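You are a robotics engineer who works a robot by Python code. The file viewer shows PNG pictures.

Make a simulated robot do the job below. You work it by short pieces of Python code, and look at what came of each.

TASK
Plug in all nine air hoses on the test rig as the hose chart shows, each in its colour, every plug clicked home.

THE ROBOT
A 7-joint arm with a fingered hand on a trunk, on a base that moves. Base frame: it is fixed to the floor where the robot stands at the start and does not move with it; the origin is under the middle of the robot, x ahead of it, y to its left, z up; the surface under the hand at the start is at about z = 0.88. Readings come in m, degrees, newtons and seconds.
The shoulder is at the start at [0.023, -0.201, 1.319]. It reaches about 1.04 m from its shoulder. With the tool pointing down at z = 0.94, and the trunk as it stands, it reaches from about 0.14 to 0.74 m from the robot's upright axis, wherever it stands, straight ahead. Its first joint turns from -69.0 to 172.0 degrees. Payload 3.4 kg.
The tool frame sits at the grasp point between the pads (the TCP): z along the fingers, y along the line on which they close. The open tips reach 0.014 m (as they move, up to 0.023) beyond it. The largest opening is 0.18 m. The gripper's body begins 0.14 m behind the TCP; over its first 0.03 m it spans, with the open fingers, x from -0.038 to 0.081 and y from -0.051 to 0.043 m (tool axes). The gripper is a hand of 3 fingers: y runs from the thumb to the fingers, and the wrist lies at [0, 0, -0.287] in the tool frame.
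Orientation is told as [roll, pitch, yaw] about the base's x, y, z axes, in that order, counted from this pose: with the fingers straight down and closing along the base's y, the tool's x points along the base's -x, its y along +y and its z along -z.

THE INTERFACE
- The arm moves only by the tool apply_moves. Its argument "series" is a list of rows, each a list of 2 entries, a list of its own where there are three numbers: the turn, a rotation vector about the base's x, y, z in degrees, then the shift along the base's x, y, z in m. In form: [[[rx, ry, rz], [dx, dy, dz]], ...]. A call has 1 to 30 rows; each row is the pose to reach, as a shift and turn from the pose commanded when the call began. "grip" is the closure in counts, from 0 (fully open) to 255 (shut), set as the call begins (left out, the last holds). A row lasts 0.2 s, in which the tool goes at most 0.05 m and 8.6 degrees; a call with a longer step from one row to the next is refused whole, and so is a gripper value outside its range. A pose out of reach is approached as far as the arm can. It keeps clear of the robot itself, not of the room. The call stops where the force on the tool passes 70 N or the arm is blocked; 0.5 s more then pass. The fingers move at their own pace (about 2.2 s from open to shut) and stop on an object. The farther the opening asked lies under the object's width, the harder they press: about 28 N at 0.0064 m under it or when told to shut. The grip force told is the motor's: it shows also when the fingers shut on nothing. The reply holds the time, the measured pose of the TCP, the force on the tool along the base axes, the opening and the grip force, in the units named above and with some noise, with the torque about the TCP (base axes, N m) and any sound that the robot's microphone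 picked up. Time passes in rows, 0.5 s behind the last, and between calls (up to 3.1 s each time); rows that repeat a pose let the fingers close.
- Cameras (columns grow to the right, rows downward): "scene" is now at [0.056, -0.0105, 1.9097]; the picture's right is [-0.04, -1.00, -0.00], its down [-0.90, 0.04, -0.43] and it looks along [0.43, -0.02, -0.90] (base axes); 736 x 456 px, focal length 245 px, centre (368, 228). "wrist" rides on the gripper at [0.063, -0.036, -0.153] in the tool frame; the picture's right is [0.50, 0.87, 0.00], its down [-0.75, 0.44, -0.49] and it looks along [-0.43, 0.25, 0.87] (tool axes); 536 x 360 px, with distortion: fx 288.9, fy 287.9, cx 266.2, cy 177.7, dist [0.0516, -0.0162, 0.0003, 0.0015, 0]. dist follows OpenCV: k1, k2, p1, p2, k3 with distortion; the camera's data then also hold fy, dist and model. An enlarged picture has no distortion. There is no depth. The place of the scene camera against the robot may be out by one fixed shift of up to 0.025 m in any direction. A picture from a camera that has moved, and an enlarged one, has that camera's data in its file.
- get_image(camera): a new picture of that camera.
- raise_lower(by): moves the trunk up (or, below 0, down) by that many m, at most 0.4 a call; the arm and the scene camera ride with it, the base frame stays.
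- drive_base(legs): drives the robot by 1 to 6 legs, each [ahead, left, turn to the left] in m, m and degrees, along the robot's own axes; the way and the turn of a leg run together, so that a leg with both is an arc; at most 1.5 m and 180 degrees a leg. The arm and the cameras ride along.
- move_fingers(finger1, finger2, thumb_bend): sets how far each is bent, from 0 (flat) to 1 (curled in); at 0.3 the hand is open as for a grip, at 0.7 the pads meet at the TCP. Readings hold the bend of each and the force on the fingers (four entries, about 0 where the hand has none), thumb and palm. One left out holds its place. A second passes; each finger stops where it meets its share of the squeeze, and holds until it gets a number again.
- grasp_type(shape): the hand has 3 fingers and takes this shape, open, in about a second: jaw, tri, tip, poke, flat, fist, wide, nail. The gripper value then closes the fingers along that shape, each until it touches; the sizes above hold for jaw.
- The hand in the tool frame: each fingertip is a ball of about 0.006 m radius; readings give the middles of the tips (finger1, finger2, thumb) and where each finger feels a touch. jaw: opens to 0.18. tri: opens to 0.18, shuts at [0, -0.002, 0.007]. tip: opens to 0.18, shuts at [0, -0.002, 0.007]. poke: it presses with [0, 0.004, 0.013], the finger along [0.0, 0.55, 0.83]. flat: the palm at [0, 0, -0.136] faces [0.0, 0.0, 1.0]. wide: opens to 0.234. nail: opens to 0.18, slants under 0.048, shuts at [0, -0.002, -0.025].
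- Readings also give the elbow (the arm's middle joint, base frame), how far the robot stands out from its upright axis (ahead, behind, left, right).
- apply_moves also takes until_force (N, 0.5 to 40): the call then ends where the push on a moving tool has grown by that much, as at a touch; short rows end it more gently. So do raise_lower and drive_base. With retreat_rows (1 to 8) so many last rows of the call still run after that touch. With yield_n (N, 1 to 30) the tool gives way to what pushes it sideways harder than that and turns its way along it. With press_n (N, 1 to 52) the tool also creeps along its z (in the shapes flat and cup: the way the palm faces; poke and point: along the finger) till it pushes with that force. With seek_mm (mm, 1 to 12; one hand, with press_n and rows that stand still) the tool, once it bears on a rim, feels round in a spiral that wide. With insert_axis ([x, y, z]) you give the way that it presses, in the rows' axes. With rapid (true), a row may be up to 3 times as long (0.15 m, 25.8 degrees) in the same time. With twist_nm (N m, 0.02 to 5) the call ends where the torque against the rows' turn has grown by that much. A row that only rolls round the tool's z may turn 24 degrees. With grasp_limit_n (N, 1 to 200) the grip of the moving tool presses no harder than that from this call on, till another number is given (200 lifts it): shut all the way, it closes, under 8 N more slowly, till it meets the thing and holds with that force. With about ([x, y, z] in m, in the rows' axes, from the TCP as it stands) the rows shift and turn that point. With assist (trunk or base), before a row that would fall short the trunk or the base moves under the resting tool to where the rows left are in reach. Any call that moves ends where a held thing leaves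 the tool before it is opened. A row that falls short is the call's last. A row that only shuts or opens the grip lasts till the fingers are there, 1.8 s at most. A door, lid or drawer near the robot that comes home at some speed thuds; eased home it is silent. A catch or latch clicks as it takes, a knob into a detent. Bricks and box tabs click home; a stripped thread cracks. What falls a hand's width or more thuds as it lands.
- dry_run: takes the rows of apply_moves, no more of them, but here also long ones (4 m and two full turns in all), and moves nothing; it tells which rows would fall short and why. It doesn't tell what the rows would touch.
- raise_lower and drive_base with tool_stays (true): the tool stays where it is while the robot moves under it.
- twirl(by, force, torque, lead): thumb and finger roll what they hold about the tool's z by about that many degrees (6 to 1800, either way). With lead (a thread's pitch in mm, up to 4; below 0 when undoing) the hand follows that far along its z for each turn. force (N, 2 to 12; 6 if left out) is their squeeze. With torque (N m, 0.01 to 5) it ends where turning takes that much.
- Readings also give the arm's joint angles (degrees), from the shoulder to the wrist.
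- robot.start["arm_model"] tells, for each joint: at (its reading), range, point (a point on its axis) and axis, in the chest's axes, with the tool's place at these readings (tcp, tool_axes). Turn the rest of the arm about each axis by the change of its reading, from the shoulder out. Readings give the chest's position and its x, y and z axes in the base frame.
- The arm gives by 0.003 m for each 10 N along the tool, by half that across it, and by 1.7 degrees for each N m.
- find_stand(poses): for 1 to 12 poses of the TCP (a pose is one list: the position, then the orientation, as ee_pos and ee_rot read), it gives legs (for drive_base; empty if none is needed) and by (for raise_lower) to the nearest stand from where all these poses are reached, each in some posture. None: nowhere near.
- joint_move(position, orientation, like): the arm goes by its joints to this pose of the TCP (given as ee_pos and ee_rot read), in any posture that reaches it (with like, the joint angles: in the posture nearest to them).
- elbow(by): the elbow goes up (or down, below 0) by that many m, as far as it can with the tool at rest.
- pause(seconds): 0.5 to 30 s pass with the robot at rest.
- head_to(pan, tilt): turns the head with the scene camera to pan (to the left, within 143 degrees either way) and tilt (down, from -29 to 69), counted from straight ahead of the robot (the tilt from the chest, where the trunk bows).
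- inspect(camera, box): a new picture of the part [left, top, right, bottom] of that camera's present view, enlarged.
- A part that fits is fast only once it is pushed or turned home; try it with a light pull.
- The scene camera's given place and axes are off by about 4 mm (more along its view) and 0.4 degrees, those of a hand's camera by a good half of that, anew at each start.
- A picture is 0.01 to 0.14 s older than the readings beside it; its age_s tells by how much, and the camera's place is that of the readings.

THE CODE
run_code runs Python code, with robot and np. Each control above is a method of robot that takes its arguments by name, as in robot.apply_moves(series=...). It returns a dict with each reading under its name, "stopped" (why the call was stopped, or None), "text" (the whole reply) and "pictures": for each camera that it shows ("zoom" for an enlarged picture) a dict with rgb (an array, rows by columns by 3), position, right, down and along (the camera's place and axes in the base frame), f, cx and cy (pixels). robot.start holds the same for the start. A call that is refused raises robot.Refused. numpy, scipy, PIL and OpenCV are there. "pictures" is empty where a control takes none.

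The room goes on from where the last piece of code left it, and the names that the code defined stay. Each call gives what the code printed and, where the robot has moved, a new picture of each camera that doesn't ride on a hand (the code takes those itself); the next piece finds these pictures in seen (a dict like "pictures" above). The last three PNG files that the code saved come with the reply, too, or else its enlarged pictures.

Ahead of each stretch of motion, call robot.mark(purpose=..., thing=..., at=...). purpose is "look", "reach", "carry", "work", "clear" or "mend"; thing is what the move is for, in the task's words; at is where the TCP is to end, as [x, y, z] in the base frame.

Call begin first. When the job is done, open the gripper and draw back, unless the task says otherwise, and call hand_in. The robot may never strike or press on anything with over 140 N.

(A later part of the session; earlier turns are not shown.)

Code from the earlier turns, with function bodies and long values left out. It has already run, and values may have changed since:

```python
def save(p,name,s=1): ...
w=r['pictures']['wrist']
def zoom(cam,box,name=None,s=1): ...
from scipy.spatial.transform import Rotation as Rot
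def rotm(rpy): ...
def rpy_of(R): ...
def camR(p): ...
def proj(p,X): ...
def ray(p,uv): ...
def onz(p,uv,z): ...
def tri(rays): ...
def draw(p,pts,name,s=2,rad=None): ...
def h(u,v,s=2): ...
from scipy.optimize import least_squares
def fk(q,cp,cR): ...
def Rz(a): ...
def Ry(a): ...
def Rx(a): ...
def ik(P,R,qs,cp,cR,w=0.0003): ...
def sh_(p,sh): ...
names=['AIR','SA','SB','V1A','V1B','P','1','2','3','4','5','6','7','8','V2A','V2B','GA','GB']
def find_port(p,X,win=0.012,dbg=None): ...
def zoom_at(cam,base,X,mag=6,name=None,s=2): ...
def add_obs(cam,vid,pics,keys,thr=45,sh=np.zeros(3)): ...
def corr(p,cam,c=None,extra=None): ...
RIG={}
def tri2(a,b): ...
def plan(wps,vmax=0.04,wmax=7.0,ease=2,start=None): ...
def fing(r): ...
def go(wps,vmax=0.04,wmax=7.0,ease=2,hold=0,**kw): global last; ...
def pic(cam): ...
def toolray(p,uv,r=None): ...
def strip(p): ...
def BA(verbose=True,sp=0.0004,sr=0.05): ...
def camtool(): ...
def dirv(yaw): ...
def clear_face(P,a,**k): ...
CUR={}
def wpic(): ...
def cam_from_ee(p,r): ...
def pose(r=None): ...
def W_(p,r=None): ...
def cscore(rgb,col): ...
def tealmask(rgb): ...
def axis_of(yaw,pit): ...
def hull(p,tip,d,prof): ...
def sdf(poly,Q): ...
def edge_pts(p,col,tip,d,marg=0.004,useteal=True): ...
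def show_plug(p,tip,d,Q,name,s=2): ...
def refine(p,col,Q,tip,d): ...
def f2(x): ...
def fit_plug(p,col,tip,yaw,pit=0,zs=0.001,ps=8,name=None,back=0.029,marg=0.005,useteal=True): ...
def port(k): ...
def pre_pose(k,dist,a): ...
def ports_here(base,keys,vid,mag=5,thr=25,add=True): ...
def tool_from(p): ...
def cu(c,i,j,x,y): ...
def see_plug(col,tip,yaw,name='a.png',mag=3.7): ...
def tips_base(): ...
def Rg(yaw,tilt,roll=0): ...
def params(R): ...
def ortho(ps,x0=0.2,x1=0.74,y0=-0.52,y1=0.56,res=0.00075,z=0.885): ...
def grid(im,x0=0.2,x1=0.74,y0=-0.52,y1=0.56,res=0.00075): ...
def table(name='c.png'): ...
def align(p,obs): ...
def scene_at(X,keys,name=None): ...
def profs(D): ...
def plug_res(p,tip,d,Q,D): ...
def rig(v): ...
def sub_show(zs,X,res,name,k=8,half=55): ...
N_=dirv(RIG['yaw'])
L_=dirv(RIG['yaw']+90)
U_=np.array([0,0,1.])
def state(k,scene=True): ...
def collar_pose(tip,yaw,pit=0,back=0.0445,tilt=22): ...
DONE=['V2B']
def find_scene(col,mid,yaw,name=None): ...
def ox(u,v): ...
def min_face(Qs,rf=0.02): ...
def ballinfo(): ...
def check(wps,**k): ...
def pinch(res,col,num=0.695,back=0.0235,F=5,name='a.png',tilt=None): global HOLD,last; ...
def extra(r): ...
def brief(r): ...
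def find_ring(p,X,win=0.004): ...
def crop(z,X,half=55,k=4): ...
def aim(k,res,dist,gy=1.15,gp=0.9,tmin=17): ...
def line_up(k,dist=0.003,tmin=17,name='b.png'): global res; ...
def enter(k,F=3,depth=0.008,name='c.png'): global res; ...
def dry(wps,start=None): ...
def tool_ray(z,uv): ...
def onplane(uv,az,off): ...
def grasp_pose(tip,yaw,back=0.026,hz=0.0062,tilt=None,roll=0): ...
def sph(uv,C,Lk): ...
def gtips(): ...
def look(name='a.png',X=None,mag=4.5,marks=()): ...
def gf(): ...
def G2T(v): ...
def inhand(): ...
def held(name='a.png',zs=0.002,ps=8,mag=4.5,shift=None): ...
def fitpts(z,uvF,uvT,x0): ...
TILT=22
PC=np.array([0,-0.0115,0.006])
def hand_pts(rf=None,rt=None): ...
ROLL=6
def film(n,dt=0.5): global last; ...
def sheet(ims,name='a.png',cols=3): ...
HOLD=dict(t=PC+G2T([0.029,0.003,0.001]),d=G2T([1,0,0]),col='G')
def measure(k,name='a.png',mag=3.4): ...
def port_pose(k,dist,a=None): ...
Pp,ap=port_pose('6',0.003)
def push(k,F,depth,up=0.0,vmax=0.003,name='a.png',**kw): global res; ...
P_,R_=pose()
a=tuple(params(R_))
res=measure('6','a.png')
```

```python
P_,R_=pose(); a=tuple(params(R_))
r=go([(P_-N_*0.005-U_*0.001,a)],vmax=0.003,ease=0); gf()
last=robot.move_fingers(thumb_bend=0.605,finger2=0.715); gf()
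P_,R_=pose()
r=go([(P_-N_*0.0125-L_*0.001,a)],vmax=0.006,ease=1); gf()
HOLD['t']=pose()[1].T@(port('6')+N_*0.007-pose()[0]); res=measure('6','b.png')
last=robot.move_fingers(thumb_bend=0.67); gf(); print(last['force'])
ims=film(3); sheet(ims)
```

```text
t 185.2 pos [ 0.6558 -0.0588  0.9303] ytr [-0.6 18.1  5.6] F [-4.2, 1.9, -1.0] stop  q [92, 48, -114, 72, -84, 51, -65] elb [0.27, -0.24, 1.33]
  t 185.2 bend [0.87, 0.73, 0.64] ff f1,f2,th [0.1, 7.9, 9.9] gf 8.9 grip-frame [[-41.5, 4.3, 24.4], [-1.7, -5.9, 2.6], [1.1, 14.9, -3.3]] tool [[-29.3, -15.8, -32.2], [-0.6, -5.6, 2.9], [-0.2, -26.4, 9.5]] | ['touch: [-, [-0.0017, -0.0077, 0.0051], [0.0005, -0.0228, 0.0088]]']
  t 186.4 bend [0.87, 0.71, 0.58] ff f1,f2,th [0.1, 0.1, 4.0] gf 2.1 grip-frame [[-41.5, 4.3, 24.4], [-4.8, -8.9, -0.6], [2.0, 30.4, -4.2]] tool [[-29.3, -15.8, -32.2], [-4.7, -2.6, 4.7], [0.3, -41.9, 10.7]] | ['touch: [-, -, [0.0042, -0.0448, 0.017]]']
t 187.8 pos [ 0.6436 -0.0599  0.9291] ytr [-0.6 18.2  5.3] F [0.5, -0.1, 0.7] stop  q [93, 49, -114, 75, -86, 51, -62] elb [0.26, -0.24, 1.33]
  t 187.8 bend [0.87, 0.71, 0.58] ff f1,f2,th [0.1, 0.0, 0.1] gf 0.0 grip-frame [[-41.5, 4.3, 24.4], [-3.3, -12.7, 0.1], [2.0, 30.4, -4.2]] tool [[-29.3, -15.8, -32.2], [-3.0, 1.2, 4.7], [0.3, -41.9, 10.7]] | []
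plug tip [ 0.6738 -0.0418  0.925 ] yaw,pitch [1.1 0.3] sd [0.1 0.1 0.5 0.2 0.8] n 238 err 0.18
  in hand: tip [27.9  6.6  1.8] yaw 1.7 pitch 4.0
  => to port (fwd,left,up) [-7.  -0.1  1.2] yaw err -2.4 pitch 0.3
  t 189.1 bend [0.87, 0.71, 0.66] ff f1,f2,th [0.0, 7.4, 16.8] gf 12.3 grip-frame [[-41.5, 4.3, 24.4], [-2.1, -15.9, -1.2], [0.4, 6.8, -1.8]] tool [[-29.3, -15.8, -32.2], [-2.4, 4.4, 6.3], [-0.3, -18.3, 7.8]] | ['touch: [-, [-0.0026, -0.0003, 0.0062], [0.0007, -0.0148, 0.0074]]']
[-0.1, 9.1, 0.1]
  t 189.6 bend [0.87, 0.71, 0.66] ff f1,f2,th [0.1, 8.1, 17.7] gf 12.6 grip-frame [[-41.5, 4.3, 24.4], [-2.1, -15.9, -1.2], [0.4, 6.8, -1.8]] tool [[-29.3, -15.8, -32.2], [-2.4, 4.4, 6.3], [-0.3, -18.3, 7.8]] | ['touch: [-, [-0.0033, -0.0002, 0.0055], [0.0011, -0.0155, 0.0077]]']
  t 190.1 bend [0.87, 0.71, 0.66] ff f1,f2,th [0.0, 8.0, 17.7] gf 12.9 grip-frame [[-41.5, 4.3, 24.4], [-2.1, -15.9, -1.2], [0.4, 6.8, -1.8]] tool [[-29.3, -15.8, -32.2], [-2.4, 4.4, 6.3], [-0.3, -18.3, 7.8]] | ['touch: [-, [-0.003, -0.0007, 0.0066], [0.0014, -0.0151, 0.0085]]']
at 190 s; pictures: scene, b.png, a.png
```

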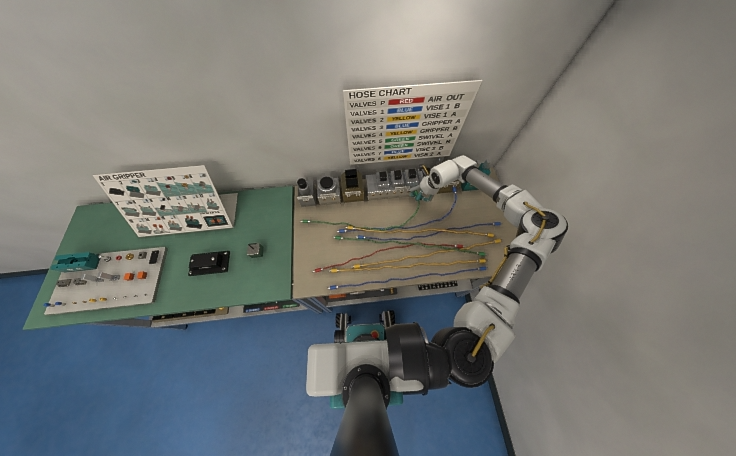

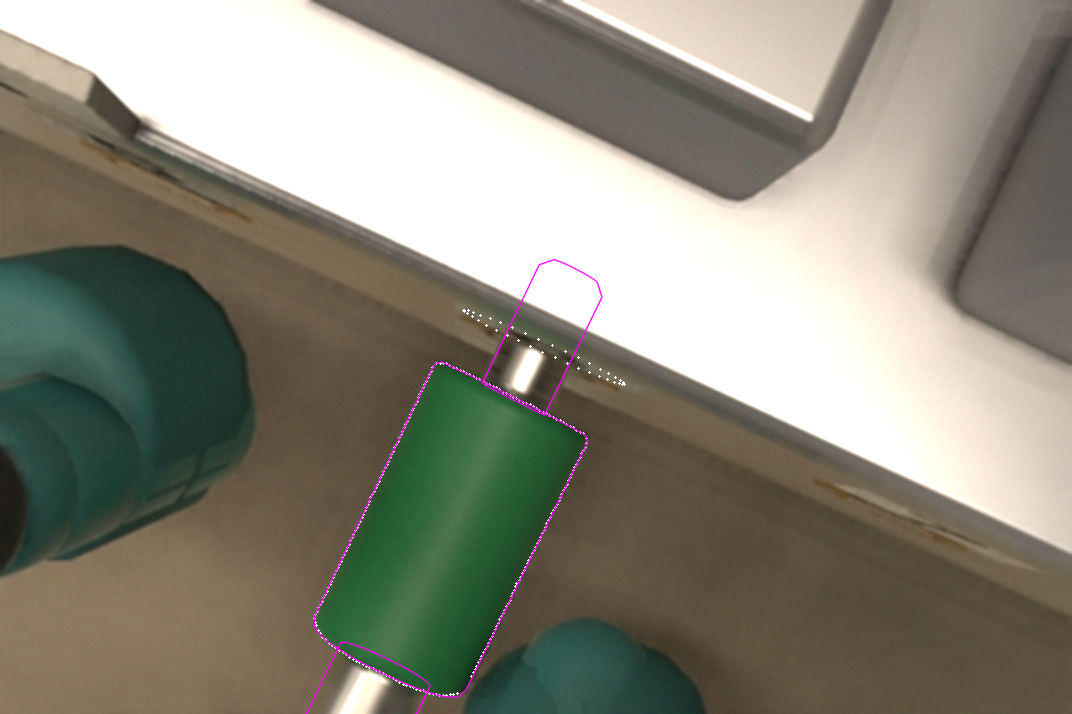

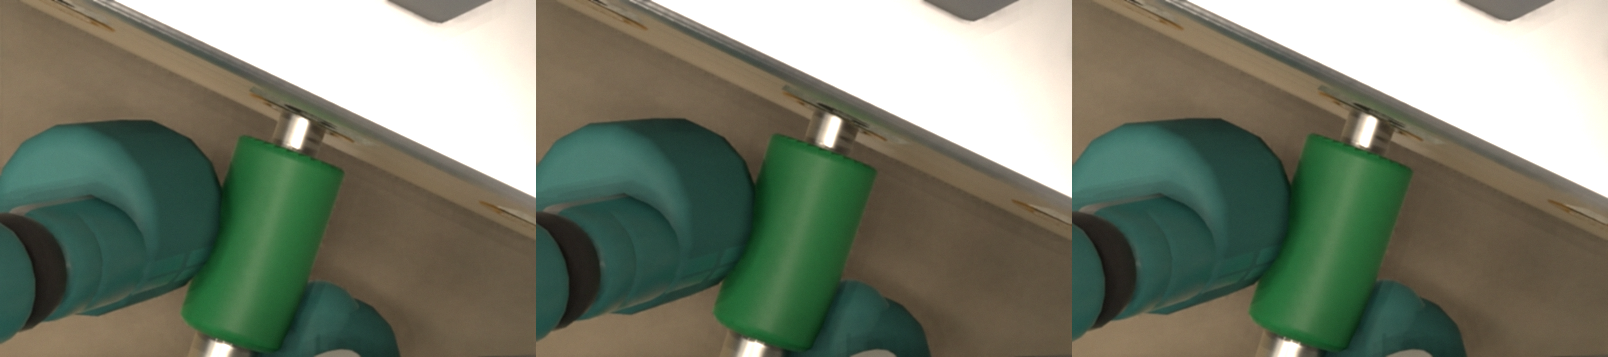

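```python
P_,R_=pose(); a=tuple(params(R_))
r=go([(P_+L_*0.008,a)],vmax=0.003,ease=0,hold=2); gf(); print(last['text'].split('\n')[3:6]); res=measure('6','a.png')
```

```text
t 191.2 pos [ 0.6451 -0.0501  0.9292] ytr [-0.4 18.3  5.5] F [0.7, 3.1, -0.1] stop  q [93, 49, -114, 76, -87, 50, -62] elb [0.26, -0.24, 1.33]
  >> mean force: [0.45, 3.11, 0.11]
  t 191.2 bend [0.87, 0.7, 0.67] ff f1,f2,th [0.0, 10.9, 14.3] gf 12.7 grip-frame [[-41.5, 4.3, 24.4], [-2.8, -17.9, -0.9], [1.5, 4.5, -2.2]] tool [[-29.3, -15.8, -32.2], [-2.9, 6.4, 5.8], [0.6, -16.0, 8.6]] | ['touch: [-, [-0.0031, 0.0018, 0.0046], [0.0019, -0.0131, 0.0082]]']
['force: [0.7, 3.1, -0.1]', 'mean force: [0.45, 3.11, 0.11]', 'ft_torque: [0.0, -0.02, 0.07]']
plug tip [ 0.6698 -0.0548  0.9192] yaw,pitch [-41.4 -12.2] sd [0.8 0.4 2.8 0.8 6.2] n 148 err 6.26
  in hand: tip [ 22.9 -16.8  -2.3] yaw -41.5 pitch -5.8
  => to port (fwd,left,up) [-2.3 12.6  7. ] yaw err -45.0 pitch -12.2
at 191 s; pictures: scene, a.png
```

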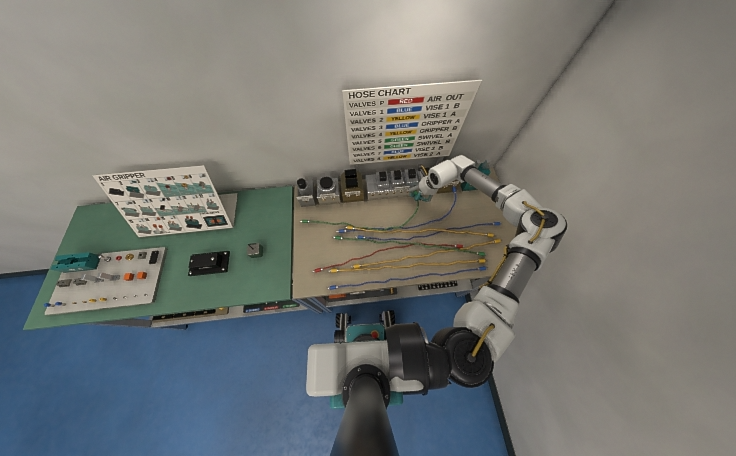

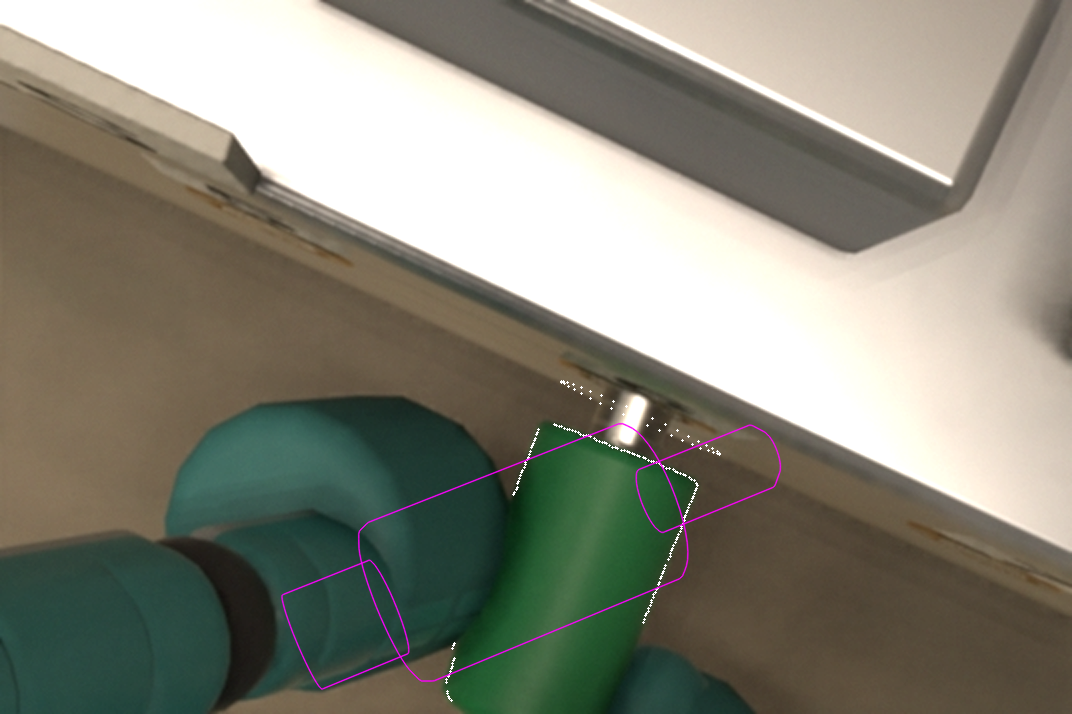

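```python
P_,R_=pose(); a=tuple(params(R_))
HOLD['t']=PC+G2T([0.027,-0.006,0.001]); HOLD['d']=G2T([1,0.05,0.05])
r=go([(P_+L_*0.0035,a),(P_+L_*0.0035+N_*0.018+U_*0.002,a)],vmax=0.003,ease=0,until_force=17); gf()
HOLD['t']=pose()[1].T@(port('6')+N_*0.011-pose()[0]); res=measure('6','a.png')
```

```text
t 193.3 pos [ 0.655  -0.0453  0.9295] ytr [-0.5 17.4  5.3] F [-10.4, 4.3, -1.9] stop  q [92, 46, -113, 72, -85, 52, -64] elb [0.28, -0.23, 1.33]
  t 193.3 bend [0.87, 0.67, 0.67] ff f1,f2,th [0.1, 9.0, 14.3] gf 11.4 grip-frame [[-41.5, 4.3, 24.4], [-10.7, -16.1, -6.9], [0.6, 2.9, -1.0]] tool [[-29.3, -15.8, -32.2], [-12.5, 4.6, 8.4], [0.2, -14.4, 7.2]] | ['touch: [-, [-0.0114, 0.0026, 0.0063], [0.0, -0.0098, 0.007]]']
plug tip [ 0.674  -0.0423  0.9243] yaw,pitch [-1.2 -2.7] sd [0.1 0.  0.5 0.1 1.1] n 139 err 0.18
  in hand: tip [16.9 -8.6  1.6] yaw -0.9 pitch 2.0
  => to port (fwd,left,up) [-7.2  0.4  1.9] yaw err -4.7 pitch -2.7
at 193 s; pictures: scene, a.png
```

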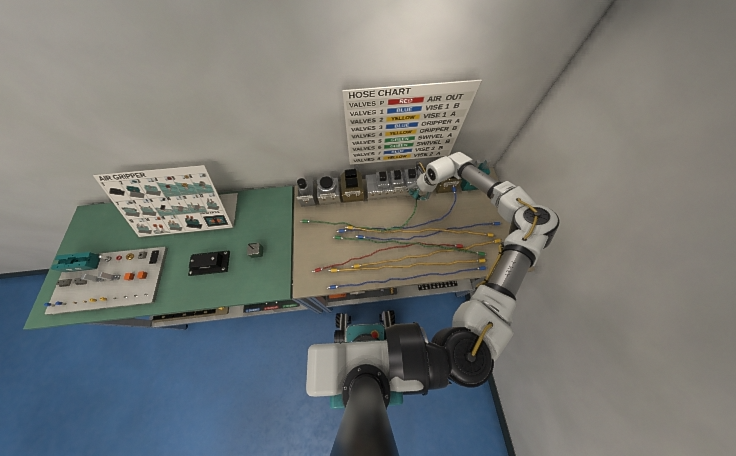

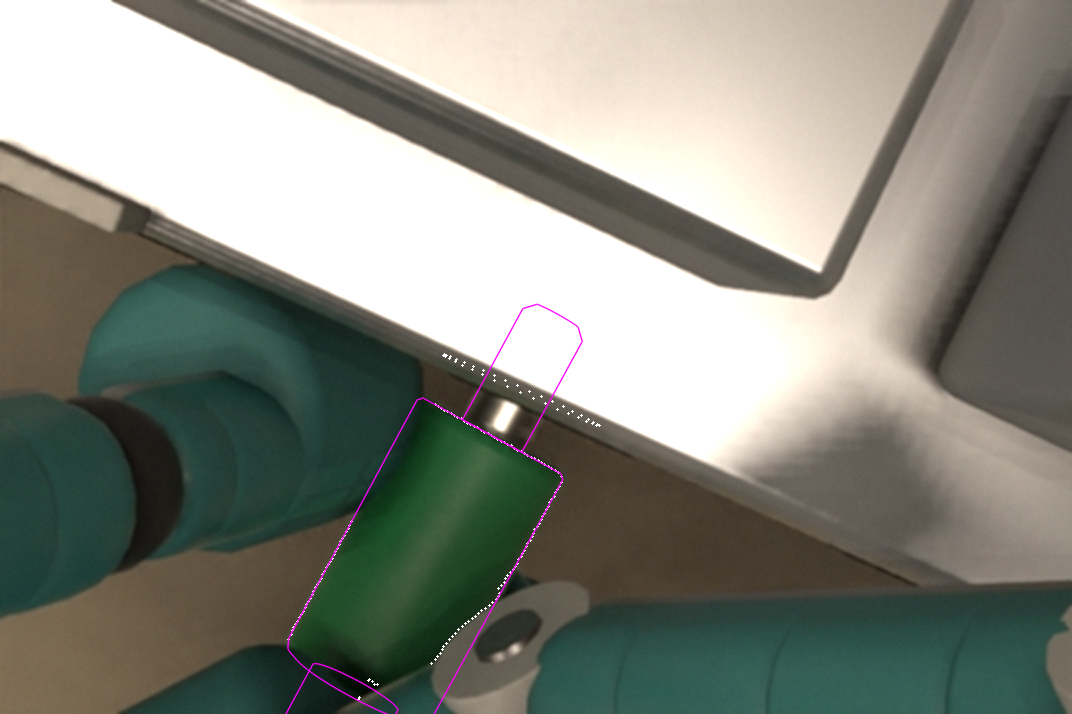

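```python
P_,R_=pose(); a=tuple(params(R_))
r=go([(P_-N_*0.009-U_*0.001-L_*0.004,a)],vmax=0.004,ease=0); gf()
last=robot.move_fingers(thumb_bend=0.63); gf()
tipW=port('6')+N_*0.007
def collar_pose(tip,yaw,back=0.0445,tilt=None,roll=None,pit=0):
    a=(yaw,TILT if tilt is None else tilt,ROLL if roll is None else roll); return np.array(tip)-back*axis_of(yaw,pit)-Rg(*a)@PC,a
C,a=collar_pose(tipW,RIG['yaw']-1.5); print(C,pose()[0])
r=go([(C,a)],vmax=0.008,ease=1,hold=1); gf()
last=robot.move_fingers(finger2=0.72); gf()
HOLD['t']=pose()[1].T@(tipW-pose()[0]); HOLD['d']=pose()[1].T@N_; res=measure('6','a.png',mag=2.8)
```

```text
t 194.2 pos [ 0.6529 -0.0474  0.931 ] ytr [-0.5 17.9  5.5] F [0.7, 7.5, -2.8] stop  q [92, 47, -113, 73, -86, 51, -63] elb [0.27, -0.24, 1.33]
  t 194.2 bend [0.87, 0.68, 0.67] ff f1,f2,th [0.0, 9.6, 16.9] gf 14.2 grip-frame [[-41.5, 4.3, 24.4], [-9.0, -15.2, -6.1], [0.4, 2.9, -2.1]] tool [[-29.3, -15.8, -32.2], [-10.6, 3.7, 8.3], [-0.4, -14.4, 8.1]] | ['touch: [-, [-0.0108, 0.0016, 0.0065], [0.0002, -0.0117, 0.0073]]']
  t 195.2 bend [0.87, 0.68, 0.63] ff f1,f2,th [0.1, 0.1, 0.1] gf 0.0 grip-frame [[-41.5, 4.3, 24.4], [-9.1, -16.2, -5.2], [0.4, 11.6, -1.5]] tool [[-29.3, -15.8, -32.2], [-10.4, 4.7, 7.4], [-0.2, -23.1, 7.5]] | []
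[ 0.62749409 -0.05558415  0.93053055] [ 0.6529 -0.0536  0.9317]
t 196.5 pos [ 0.6268 -0.0534  0.9288] ytr [ 2.  22.1  6.4] F [0.2, 0.5, -0.5] stop  q [93, 53, -114, 82, -91, 46, -60] elb [0.24, -0.27, 1.33]
  t 196.5 bend [0.87, 0.68, 0.63] ff f1,f2,th [0.0, 0.1, 0.1] gf 0.1 grip-frame [[-41.5, 4.3, 24.4], [-9.1, -16.2, -5.2], [0.5, 10.4, -1.7]] tool [[-29.3, -15.8, -32.2], [-10.4, 4.7, 7.4], [-0.2, -21.9, 7.8]] | []
  t 197.9 bend [0.87, 0.72, 0.63] ff f1,f2,th [0.0, 0.4, 0.0] gf 0.1 grip-frame [[-41.5, 4.3, 24.4], [-2.0, -9.8, 0.7], [0.5, 10.4, -1.7]] tool [[-29.3, -15.8, -32.2], [-1.6, -1.7, 4.6], [-0.2, -21.9, 7.8]] | ['touch: [-, [-0.0011, -0.0065, 0.0081], -]']
  rings ['5', '7'] camera shift [0.6 0.1 0.1] res [-0.2 -0.2  0.2  0.1]
plug tip [ 0.6742 -0.042   0.9256] yaw,pitch [0.9 2.3] sd [0.1 0.1 0.6 0.2 0.8] n 245 err 0.25
  in hand: tip [45.  -2.   0.8] yaw -0.8 pitch 2.3
  => to port (fwd,left,up) [-7.5  0.1  0.6] yaw err -2.7 pitch 2.3
at 198 s; pictures: scene, a.png
```

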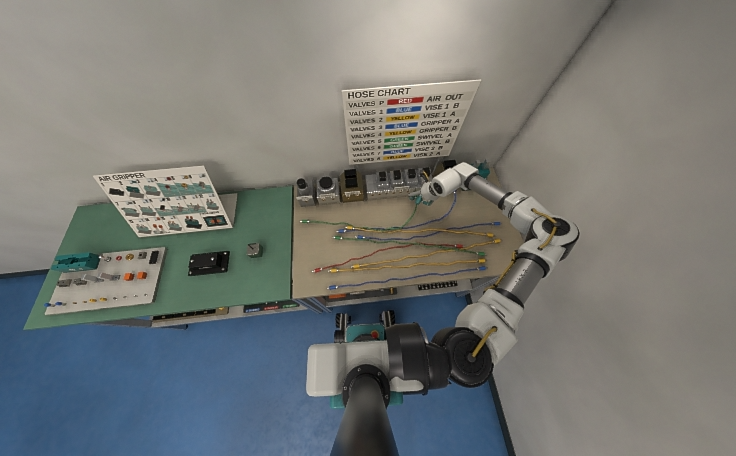

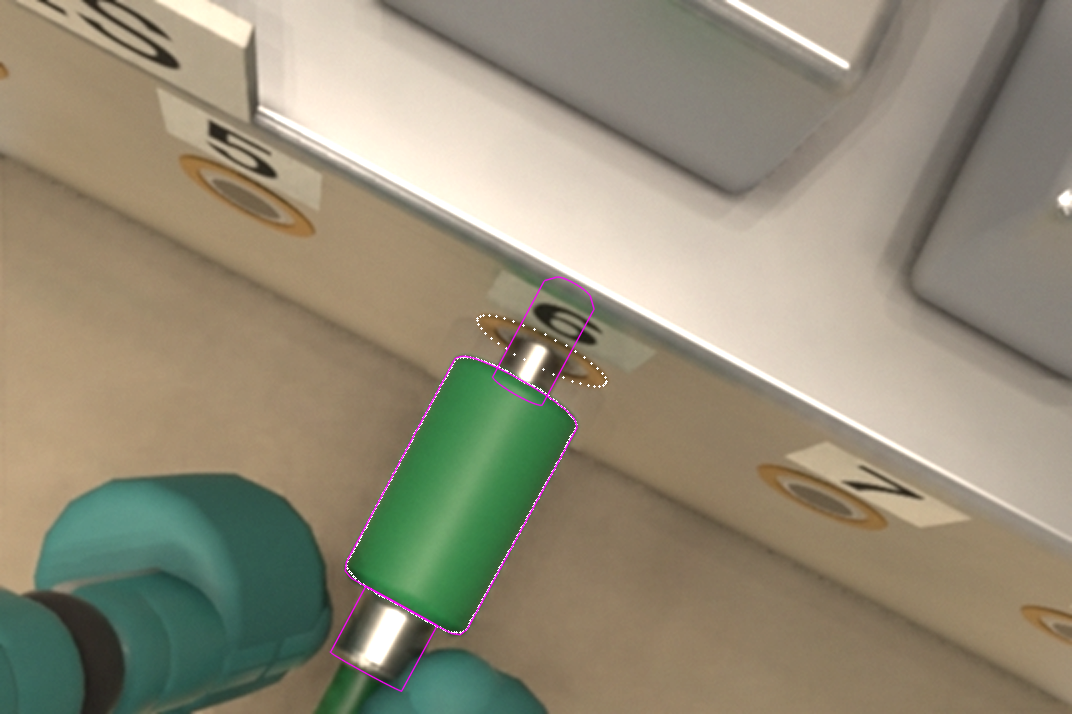

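```python
P_,R_=pose(); a=tuple(params(R_))
r=go([(P_+N_*0.0025-L_*0.0035,a)],vmax=0.003,ease=0); gf()
last=robot.move_fingers(thumb_bend=0.675); gf(); print(last['force']); z=look('b.png',mag=3.5)
P_,R_=pose()
r=go([(P_+N_*0.024+U_*0.002,a)],vmax=0.003,ease=0,until_force=18); gf()
HOLD['t']=pose()[1].T@(port('6')+N_*0.011-pose()[0]); res=measure('6','a.png',mag=2.8)
```

```text
t 199.0 pos [ 0.6286 -0.0586  0.9279] ytr [ 2.  21.9  6.3] F [-1.2, 0.3, -0.8] stop  q [94, 53, -115, 81, -90, 46, -61] elb [0.24, -0.26, 1.33]
  t 199.0 bend [0.87, 0.72, 0.62] ff f1,f2,th [0.1, 0.0, 0.8] gf 0.1 grip-frame [[-41.5, 4.3, 24.4], [-0.9, -11.0, 2.1], [0.4, 11.7, -0.5]] tool [[-29.3, -15.8, -32.2], [0.0, -0.5, 3.7], [0.2, -23.2, 6.6]] | ['touch: [-, -, [0.0027, -0.0167, 0.0085]]']
  t 199.9 bend [0.87, 0.72, 0.67] ff f1,f2,th [0.1, 2.2, 5.5] gf 4.1 grip-frame [[-41.5, 4.3, 24.4], [-0.9, -11.0, 2.1], [1.9, 5.3, -2.9]] tool [[-29.3, -15.8, -32.2], [0.0, -0.5, 3.7], [0.7, -16.8, 9.4]] | ['touch: [-, [-0.0003, -0.0039, 0.0058], [0.0025, -0.0136, 0.0107]]']
[-2.0, 3.0, 1.6]
t 202.4 pos [ 0.6503 -0.0559  0.9294] ytr [ 2.3 21.8  6.4] F [-5.5, 0.9, -1.8] stop  q [92, 50, -114, 76, -87, 46, -65] elb [0.25, -0.25, 1.33]
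  t 202.4 bend [0.87, 0.72, 0.66] ff f1,f2,th [0.0, 5.7, 8.1] gf 6.5 grip-frame [[-41.5, 4.3, 24.4], [-2.8, -12.3, 0.9], [1.9, 9.6, -3.7]] tool [[-29.3, -15.8, -32.2], [-2.3, 0.8, 4.1], [0.4, -21.1, 10.2]] | ['touch: [-, [-0.0022, -0.0029, 0.0048], [0.0002, -0.018, 0.009]]']
plug tip [ 0.674  -0.0424  0.925 ] yaw,pitch [ 2.6 -0.9] sd [0.1 0.1 0.5 0.2 0.9] n 136 err 0.15
  in hand: tip [21.4  0.3 -0.3] yaw 0.2 pitch -0.7
  => to port (fwd,left,up) [-7.2  0.5  1.2] yaw err -1.0 pitch -0.9
at 203 s; pictures: scene, b.png, a.png
```

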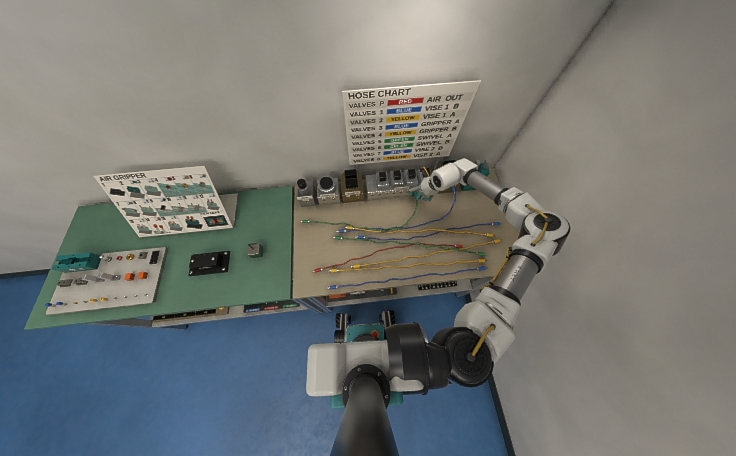

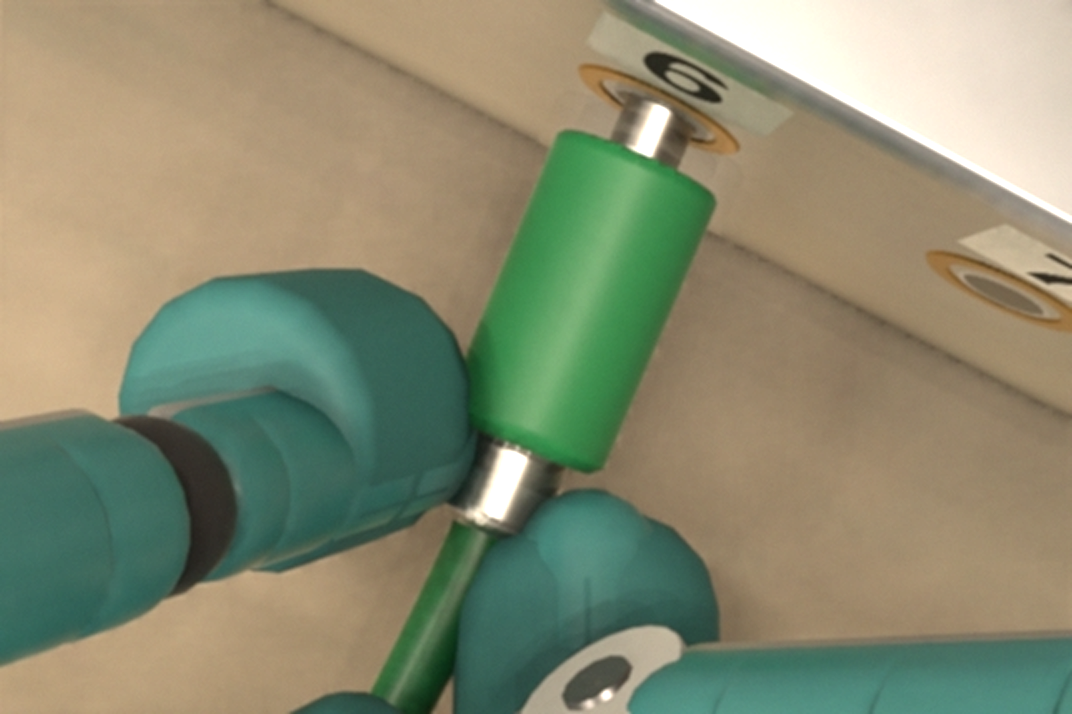

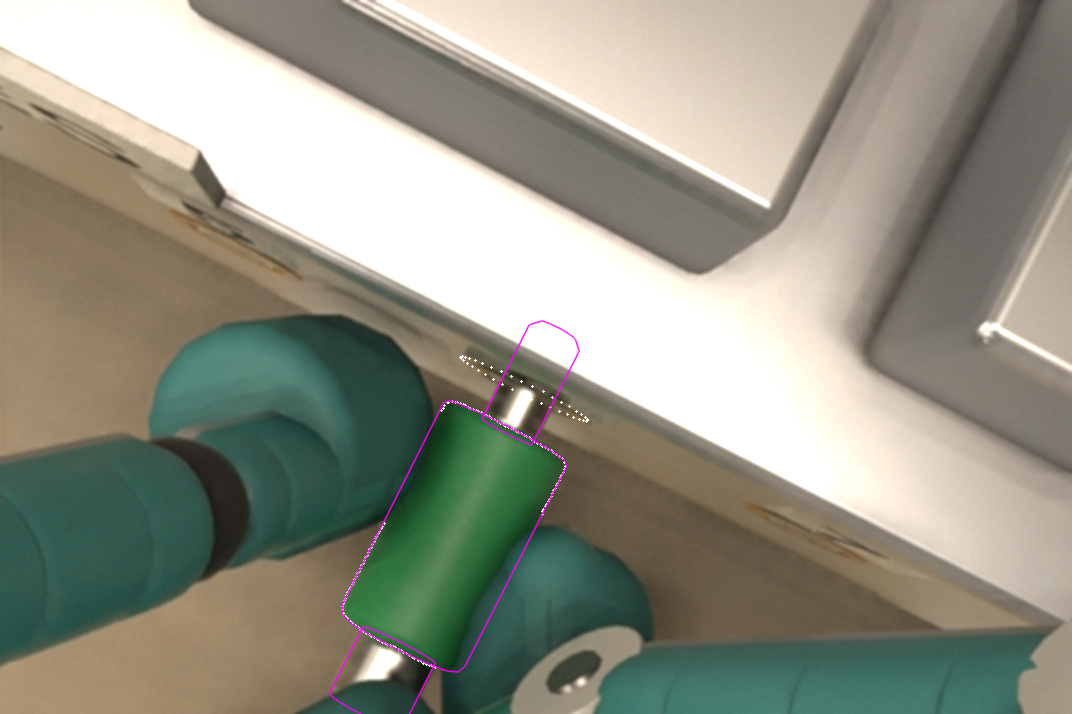

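```python
P_,R_=pose(); a=tuple(params(R_))
last=robot.move_fingers(thumb_bend=0.62); gf()
C,a=collar_pose(tipW,RIG['yaw'],back=0.0445); C=C+L_*0.002
r=go([(C-N_*0.0025,a)],vmax=0.008,ease=1,hold=1); gf()
HOLD['t']=pose()[1].T@(tipW-pose()[0]); HOLD['d']=pose()[1].T@N_; res=measure('6','b.png',mag=2.8)
```

```text
t 203.7 bend [0.87, 0.72, 0.62] ff f1,f2,th [0.1, 0.1, 0.2] gf 0.1 grip-frame [[-41.5, 4.3, 24.4], [-0.1, -12.3, 1.7], [0.8, 13.8, -1.9]] tool [[-29.3, -15.8, -32.2], [0.5, 0.8, 4.4], [0.0, -25.3, 8.1]] | []
t 205.4 pos [ 0.6258 -0.0548  0.9313] ytr [ 3.6 22.   5.8] F [0.1, 0.1, 0.5] stop  q [93, 53, -115, 82, -91, 46, -62] elb [0.24, -0.26, 1.34]
  t 205.4 bend [0.87, 0.72, 0.62] ff f1,f2,th [0.0, 0.0, 0.1] gf 0.1 grip-frame [[-41.5, 4.3, 24.4], [-1.6, -11.5, 0.5], [-0.1, 12.2, -2.2]] tool [[-29.3, -15.8, -32.2], [-1.3, 0.0, 4.9], [-0.9, -23.7, 8.0]] | []
  rings ['5', '7'] camera shift [-0.6  1.2 -0.1] res [ 0.1 -0.  -0.2  0. ]
plug tip [ 0.6743 -0.0419  0.926 ] yaw,pitch [1.3 1.2] sd [0.1 0.1 0.5 0.2 0.8] n 244 err 0.2
  in hand: tip [47.6 -3.4 -0.5] yaw -2.1 pitch 1.4
  => to port (fwd,left,up) [-7.5  0.   0.2] yaw err -2.2 pitch 1.2
at 205 s; pictures: scene, b.png
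```

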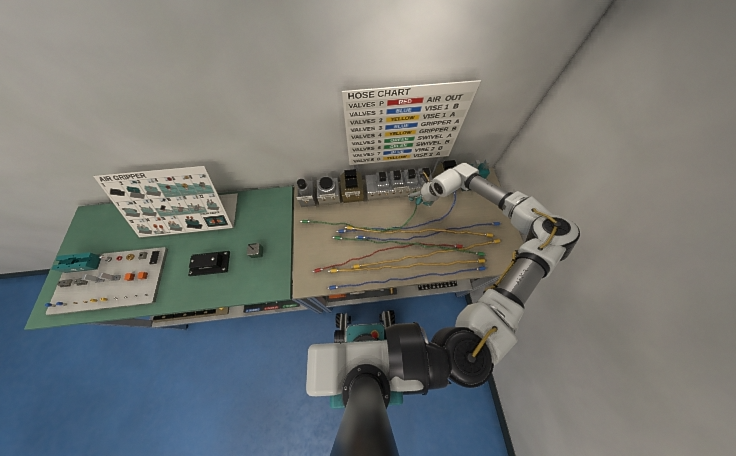

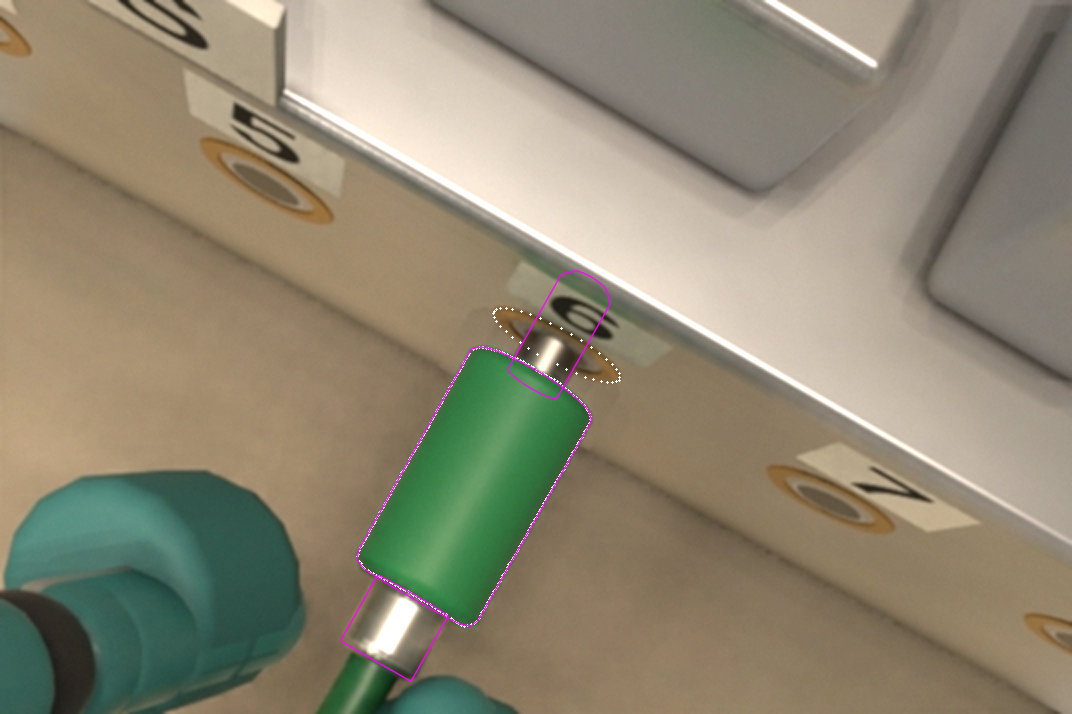

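```python
P_,R_=pose(); a=tuple(params(R_))
r=go([(P_+N_*0.004,a)],vmax=0.004,ease=0); gf()
last=robot.move_fingers(thumb_bend=0.72); gf(); print(last['force'])
ims=film(3); print(last['force']); sheet(ims)
```

```text
t 206.2 pos [ 0.6277 -0.0537  0.9312] ytr [ 3.5 22.   5.8] F [-0.1, -0.4, 0.7] stop  q [93, 53, -114, 82, -90, 46, -62] elb [0.24, -0.26, 1.33]
  t 206.2 bend [0.87, 0.72, 0.62] ff f1,f2,th [0.0, 0.1, 0.0] gf 0.0 grip-frame [[-41.5, 4.3, 24.4], [0.3, -12.3, 1.5], [-0.1, 12.2, -2.2]] tool [[-29.3, -15.8, -32.2], [0.9, 0.8, 4.7], [-0.9, -23.7, 8.0]] | []
  t 207.3 bend [0.87, 0.71, 0.69] ff f1,f2,th [0.1, 9.0, 11.2] gf 10.2 grip-frame [[-41.5, 4.3, 24.4], [-1.4, -15.1, 1.5], [1.3, 0.9, -2.8]] tool [[-29.3, -15.8, -32.2], [-0.7, 3.6, 4.1], [0.1, -12.4, 9.1]] | ['touch: [-, [-0.0008, 0.0002, 0.0098], [0.0003, -0.0093, 0.0098]]']
[-1.8, 2.6, -0.6]
  t 207.9 bend [0.87, 0.71, 0.69] ff f1,f2,th [0.1, 7.7, 9.9] gf 8.7 grip-frame [[-41.5, 4.3, 24.4], [-1.1, -15.3, 0.9], [1.3, 0.9, -2.8]] tool [[-29.3, -15.8, -32.2], [-0.7, 3.8, 4.8], [0.1, -12.4, 9.1]] | ['touch: [-, [-0.0001, 0.0001, 0.0094], [-0.0004, -0.0084, 0.0096]]']
  t 208.4 bend [0.87, 0.71, 0.69] ff f1,f2,th [0.0, 10.2, 11.5] gf 10.6 grip-frame [[-41.5, 4.3, 24.4], [-1.4, -14.5, 0.4], [1.4, 2.1, -4.3]] tool [[-29.3, -15.8, -32.2], [-1.1, 3.0, 5.1], [-0.3, -13.6, 10.5]] | ['touch: [-, [-0.0014, -0.0008, 0.0101], [-0.0006, -0.0096, 0.0102]]']
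[-2.2, 1.4, -0.3]
at 208 s; pictures: scene, a.png
```

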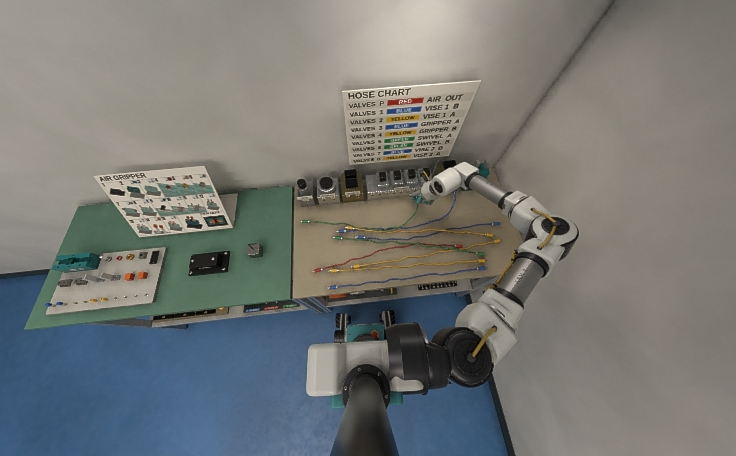

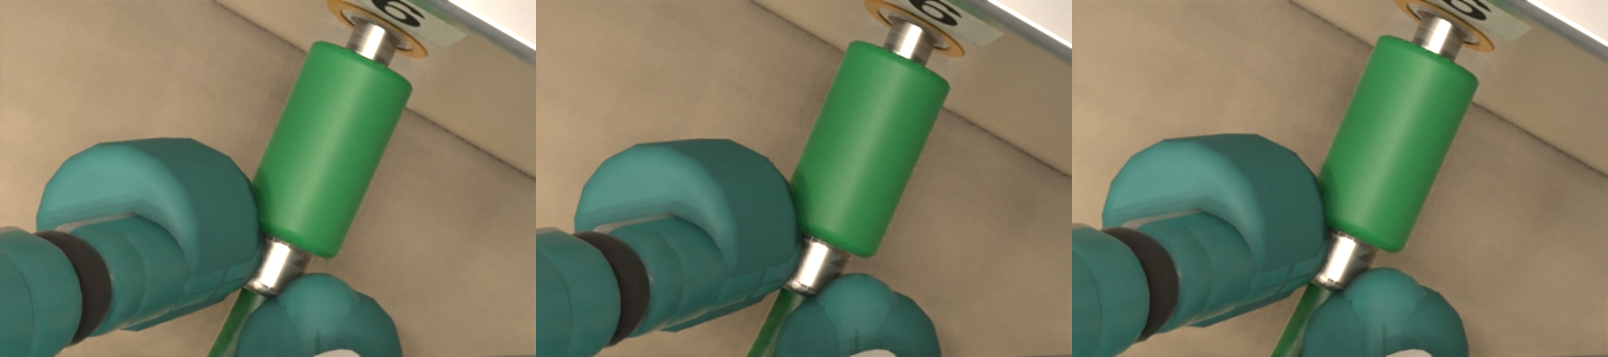

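```python
P_,R_=pose(); a=tuple(params(R_))
r=go([(P_+N_*0.018+L_*0.001,a)],vmax=0.003,ease=0,until_force=18); gf()
HOLD['t']=pose()[1].T@(port('6')+N_*0.009-pose()[0]); res=measure('6','a.png',mag=2.8)
```

```text
t 210.4 pos [ 0.6305 -0.0517  0.9302] ytr [ 4.1 21.   6.1] F [-6.5, 2.1, 1.7] stop stopped in row 7: the force on the tool changed by as much a q [92, 52, -114, 80, -88, 47, -65] elb [0.25, -0.26, 1.33]
  t 210.4 bend [0.87, 0.72, 0.69] ff f1,f2,th [0.0, 10.0, 14.0] gf 11.8 grip-frame [[-41.5, 4.3, 24.4], [-1.6, -14.5, 1.5], [1.3, -1.0, -2.9]] tool [[-29.3, -15.8, -32.2], [-0.9, 3.0, 4.0], [0.1, -10.5, 9.2]] | ['touch: [-, [-0.0007, 0.0003, 0.009], [0.0022, -0.0104, 0.0084]]']
  rings ['5', '7'] camera shift [ 0.5  0.8 -0.1] res [ 0.1  0.1 -0.1 -0.1]
plug tip [ 0.6742 -0.042   0.9256] yaw,pitch [4.7 3.5] sd [0.1 0.1 0.5 0.2 1.2] n 186 err 0.18
  in hand: tip [41.6 -6.2  1.2] yaw 1.0 pitch 4.4
  => to port (fwd,left,up) [-7.4  0.1  0.6] yaw err 1.2 pitch 3.5
at 210 s; pictures: scene, a.png
```

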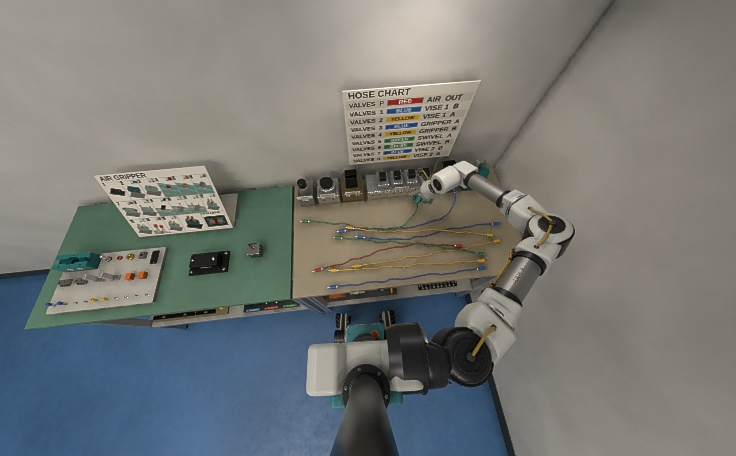

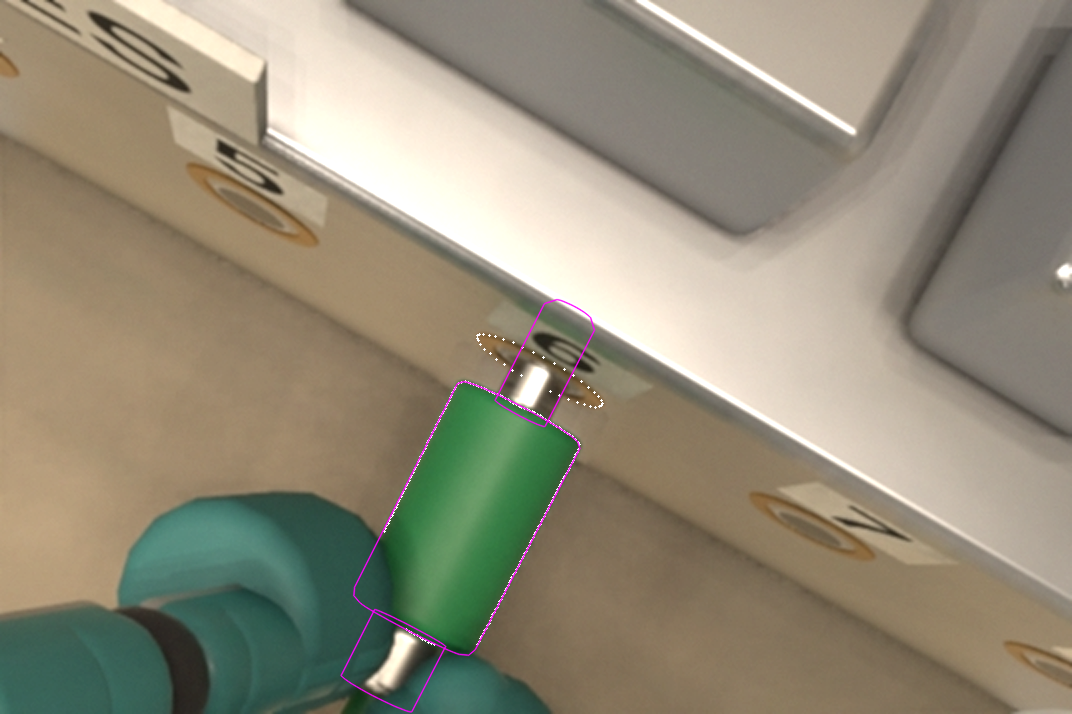

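```python
P_,R_=pose(); a=tuple(params(R_))
r=go([(P_+N_*0.002+U_*0.002,a),(P_+N_*0.020+U_*0.004,a)],vmax=0.003,ease=0,until_force=22); gf(); print(last['text'][:300])
HOLD['t']=pose()[1].T@(port('6')+N_*0.011-pose()[0]); res=measure('6','a.png',mag=2.8)
```

```text
t 212.7 pos [ 0.6358 -0.0489  0.9318] ytr [ 4.8 19.6  6.1] F [-9.3, -0.1, 4.6] stop stopped in row 8: the force on the tool changed by as much a q [92, 51, -112, 77, -86, 49, -68] elb [0.25, -0.25, 1.32]
  >> heard: snap
  t 212.7 bend [0.87, 0.72, 0.69] ff f1,f2,th [0.0, 9.6, 15.6] gf 12.6 grip-frame [[-41.5, 4.3, 24.4], [-0.9, -13.5, 1.5], [1.3, -1.0, -2.9]] tool [[-29.3, -15.8, -32.2], [-0.3, 2.0, 4.3], [0.1, -10.5, 9.2]] | ['touch: [-, [-0.0005, -0.0017, 0.0079], [0.0005, -0.0099, 0.0098]]']
t: 212.7
ee_pos: [0.6358, -0.0489, 0.9318]
ee_rot: [-6.5, 19.5, -177.4]
force: [-9.3, -0.1, 4.6]
ft_torque: [0.01, 0.04, 0.09]
width: 0.0362
grasp_force: 12.6
shape: fingers
bend: [0.87, 0.72, 0.69]
finger forces: [0.0, 9.6, 0.1, 0.0, 15.6, 0.1]
fingertips: [[-0.0293, -0.0158, -0.0322], [-0.0003, 0.
  rings ['5'] camera shift [-0.2 -0.7 -0. ] res [0. 0.]
plug tip [ 0.6787 -0.0417  0.9243] yaw,pitch [3.1 0.9] sd [0.1 0.1 0.6 0.2 1.1] n 176 err 0.11
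  in hand: tip [41.6 -8.  -0.5] yaw -1.5 pitch 3.4
  => to port (fwd,left,up) [-11.9   0.1   1.9] yaw err -0.4 pitch 0.9
at 213 s; pictures: scene, a.png
```

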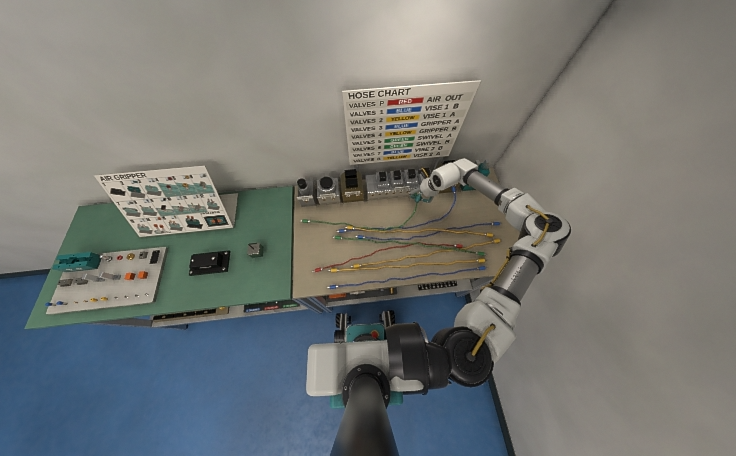

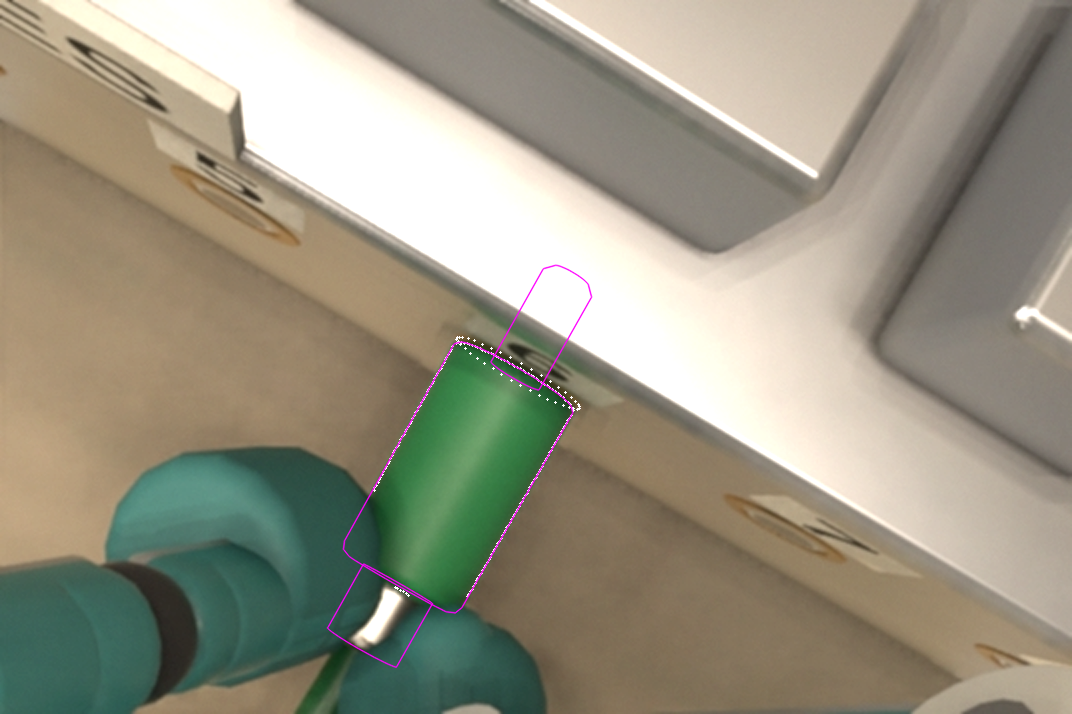

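```python
P_,R_=pose(); a=tuple(params(R_))
r=go([(P_-N_*0.013-U_*0.002,a)],vmax=0.003,ease=0,hold=2); gf()
HOLD['t']=pose()[1].T@(port('6')+N_*0.012-pose()[0]); res=measure('6','a.png',mag=2.8)
```

```text
t 214.4 pos [ 0.6322 -0.0516  0.9309] ytr [ 4.5 20.7  6.2] F [9.8, 1.3, 2.5] stop  q [92, 52, -113, 80, -88, 48, -66] elb [0.24, -0.26, 1.33]
  >> mean force: [11.02, 2.44, 1.9]
  t 214.4 bend [0.87, 0.72, 0.7] ff f1,f2,th [0.0, 2.9, 4.6] gf 4.0 grip-frame [[-41.5, 4.3, 24.4], [-4.0, -12.3, 1.6], [1.3, -1.0, -2.9]] tool [[-29.3, -15.8, -32.2], [-3.1, 0.8, 3.0], [0.1, -10.5, 9.2]] | ['touch: [-, [-0.0009, -0.0012, 0.0075], [0.0009, -0.0088, 0.0109]]']
  rings ['5', '7'] camera shift [-0.   0.4  0.2] res [-0.2 -0.3  0.2  0.3]
plug tip [ 0.6782 -0.0415  0.9257] yaw,pitch [5.7 3.7] sd [0.1 0.1 0.6 0.2 1.1] n 214 err 0.25
  in hand: tip [44.5 -6.1  0.6] yaw 1.6 pitch 4.9
  => to port (fwd,left,up) [-11.4  -0.1   0.5] yaw err 2.1 pitch 3.7
at 214 s; pictures: scene, a.png
```

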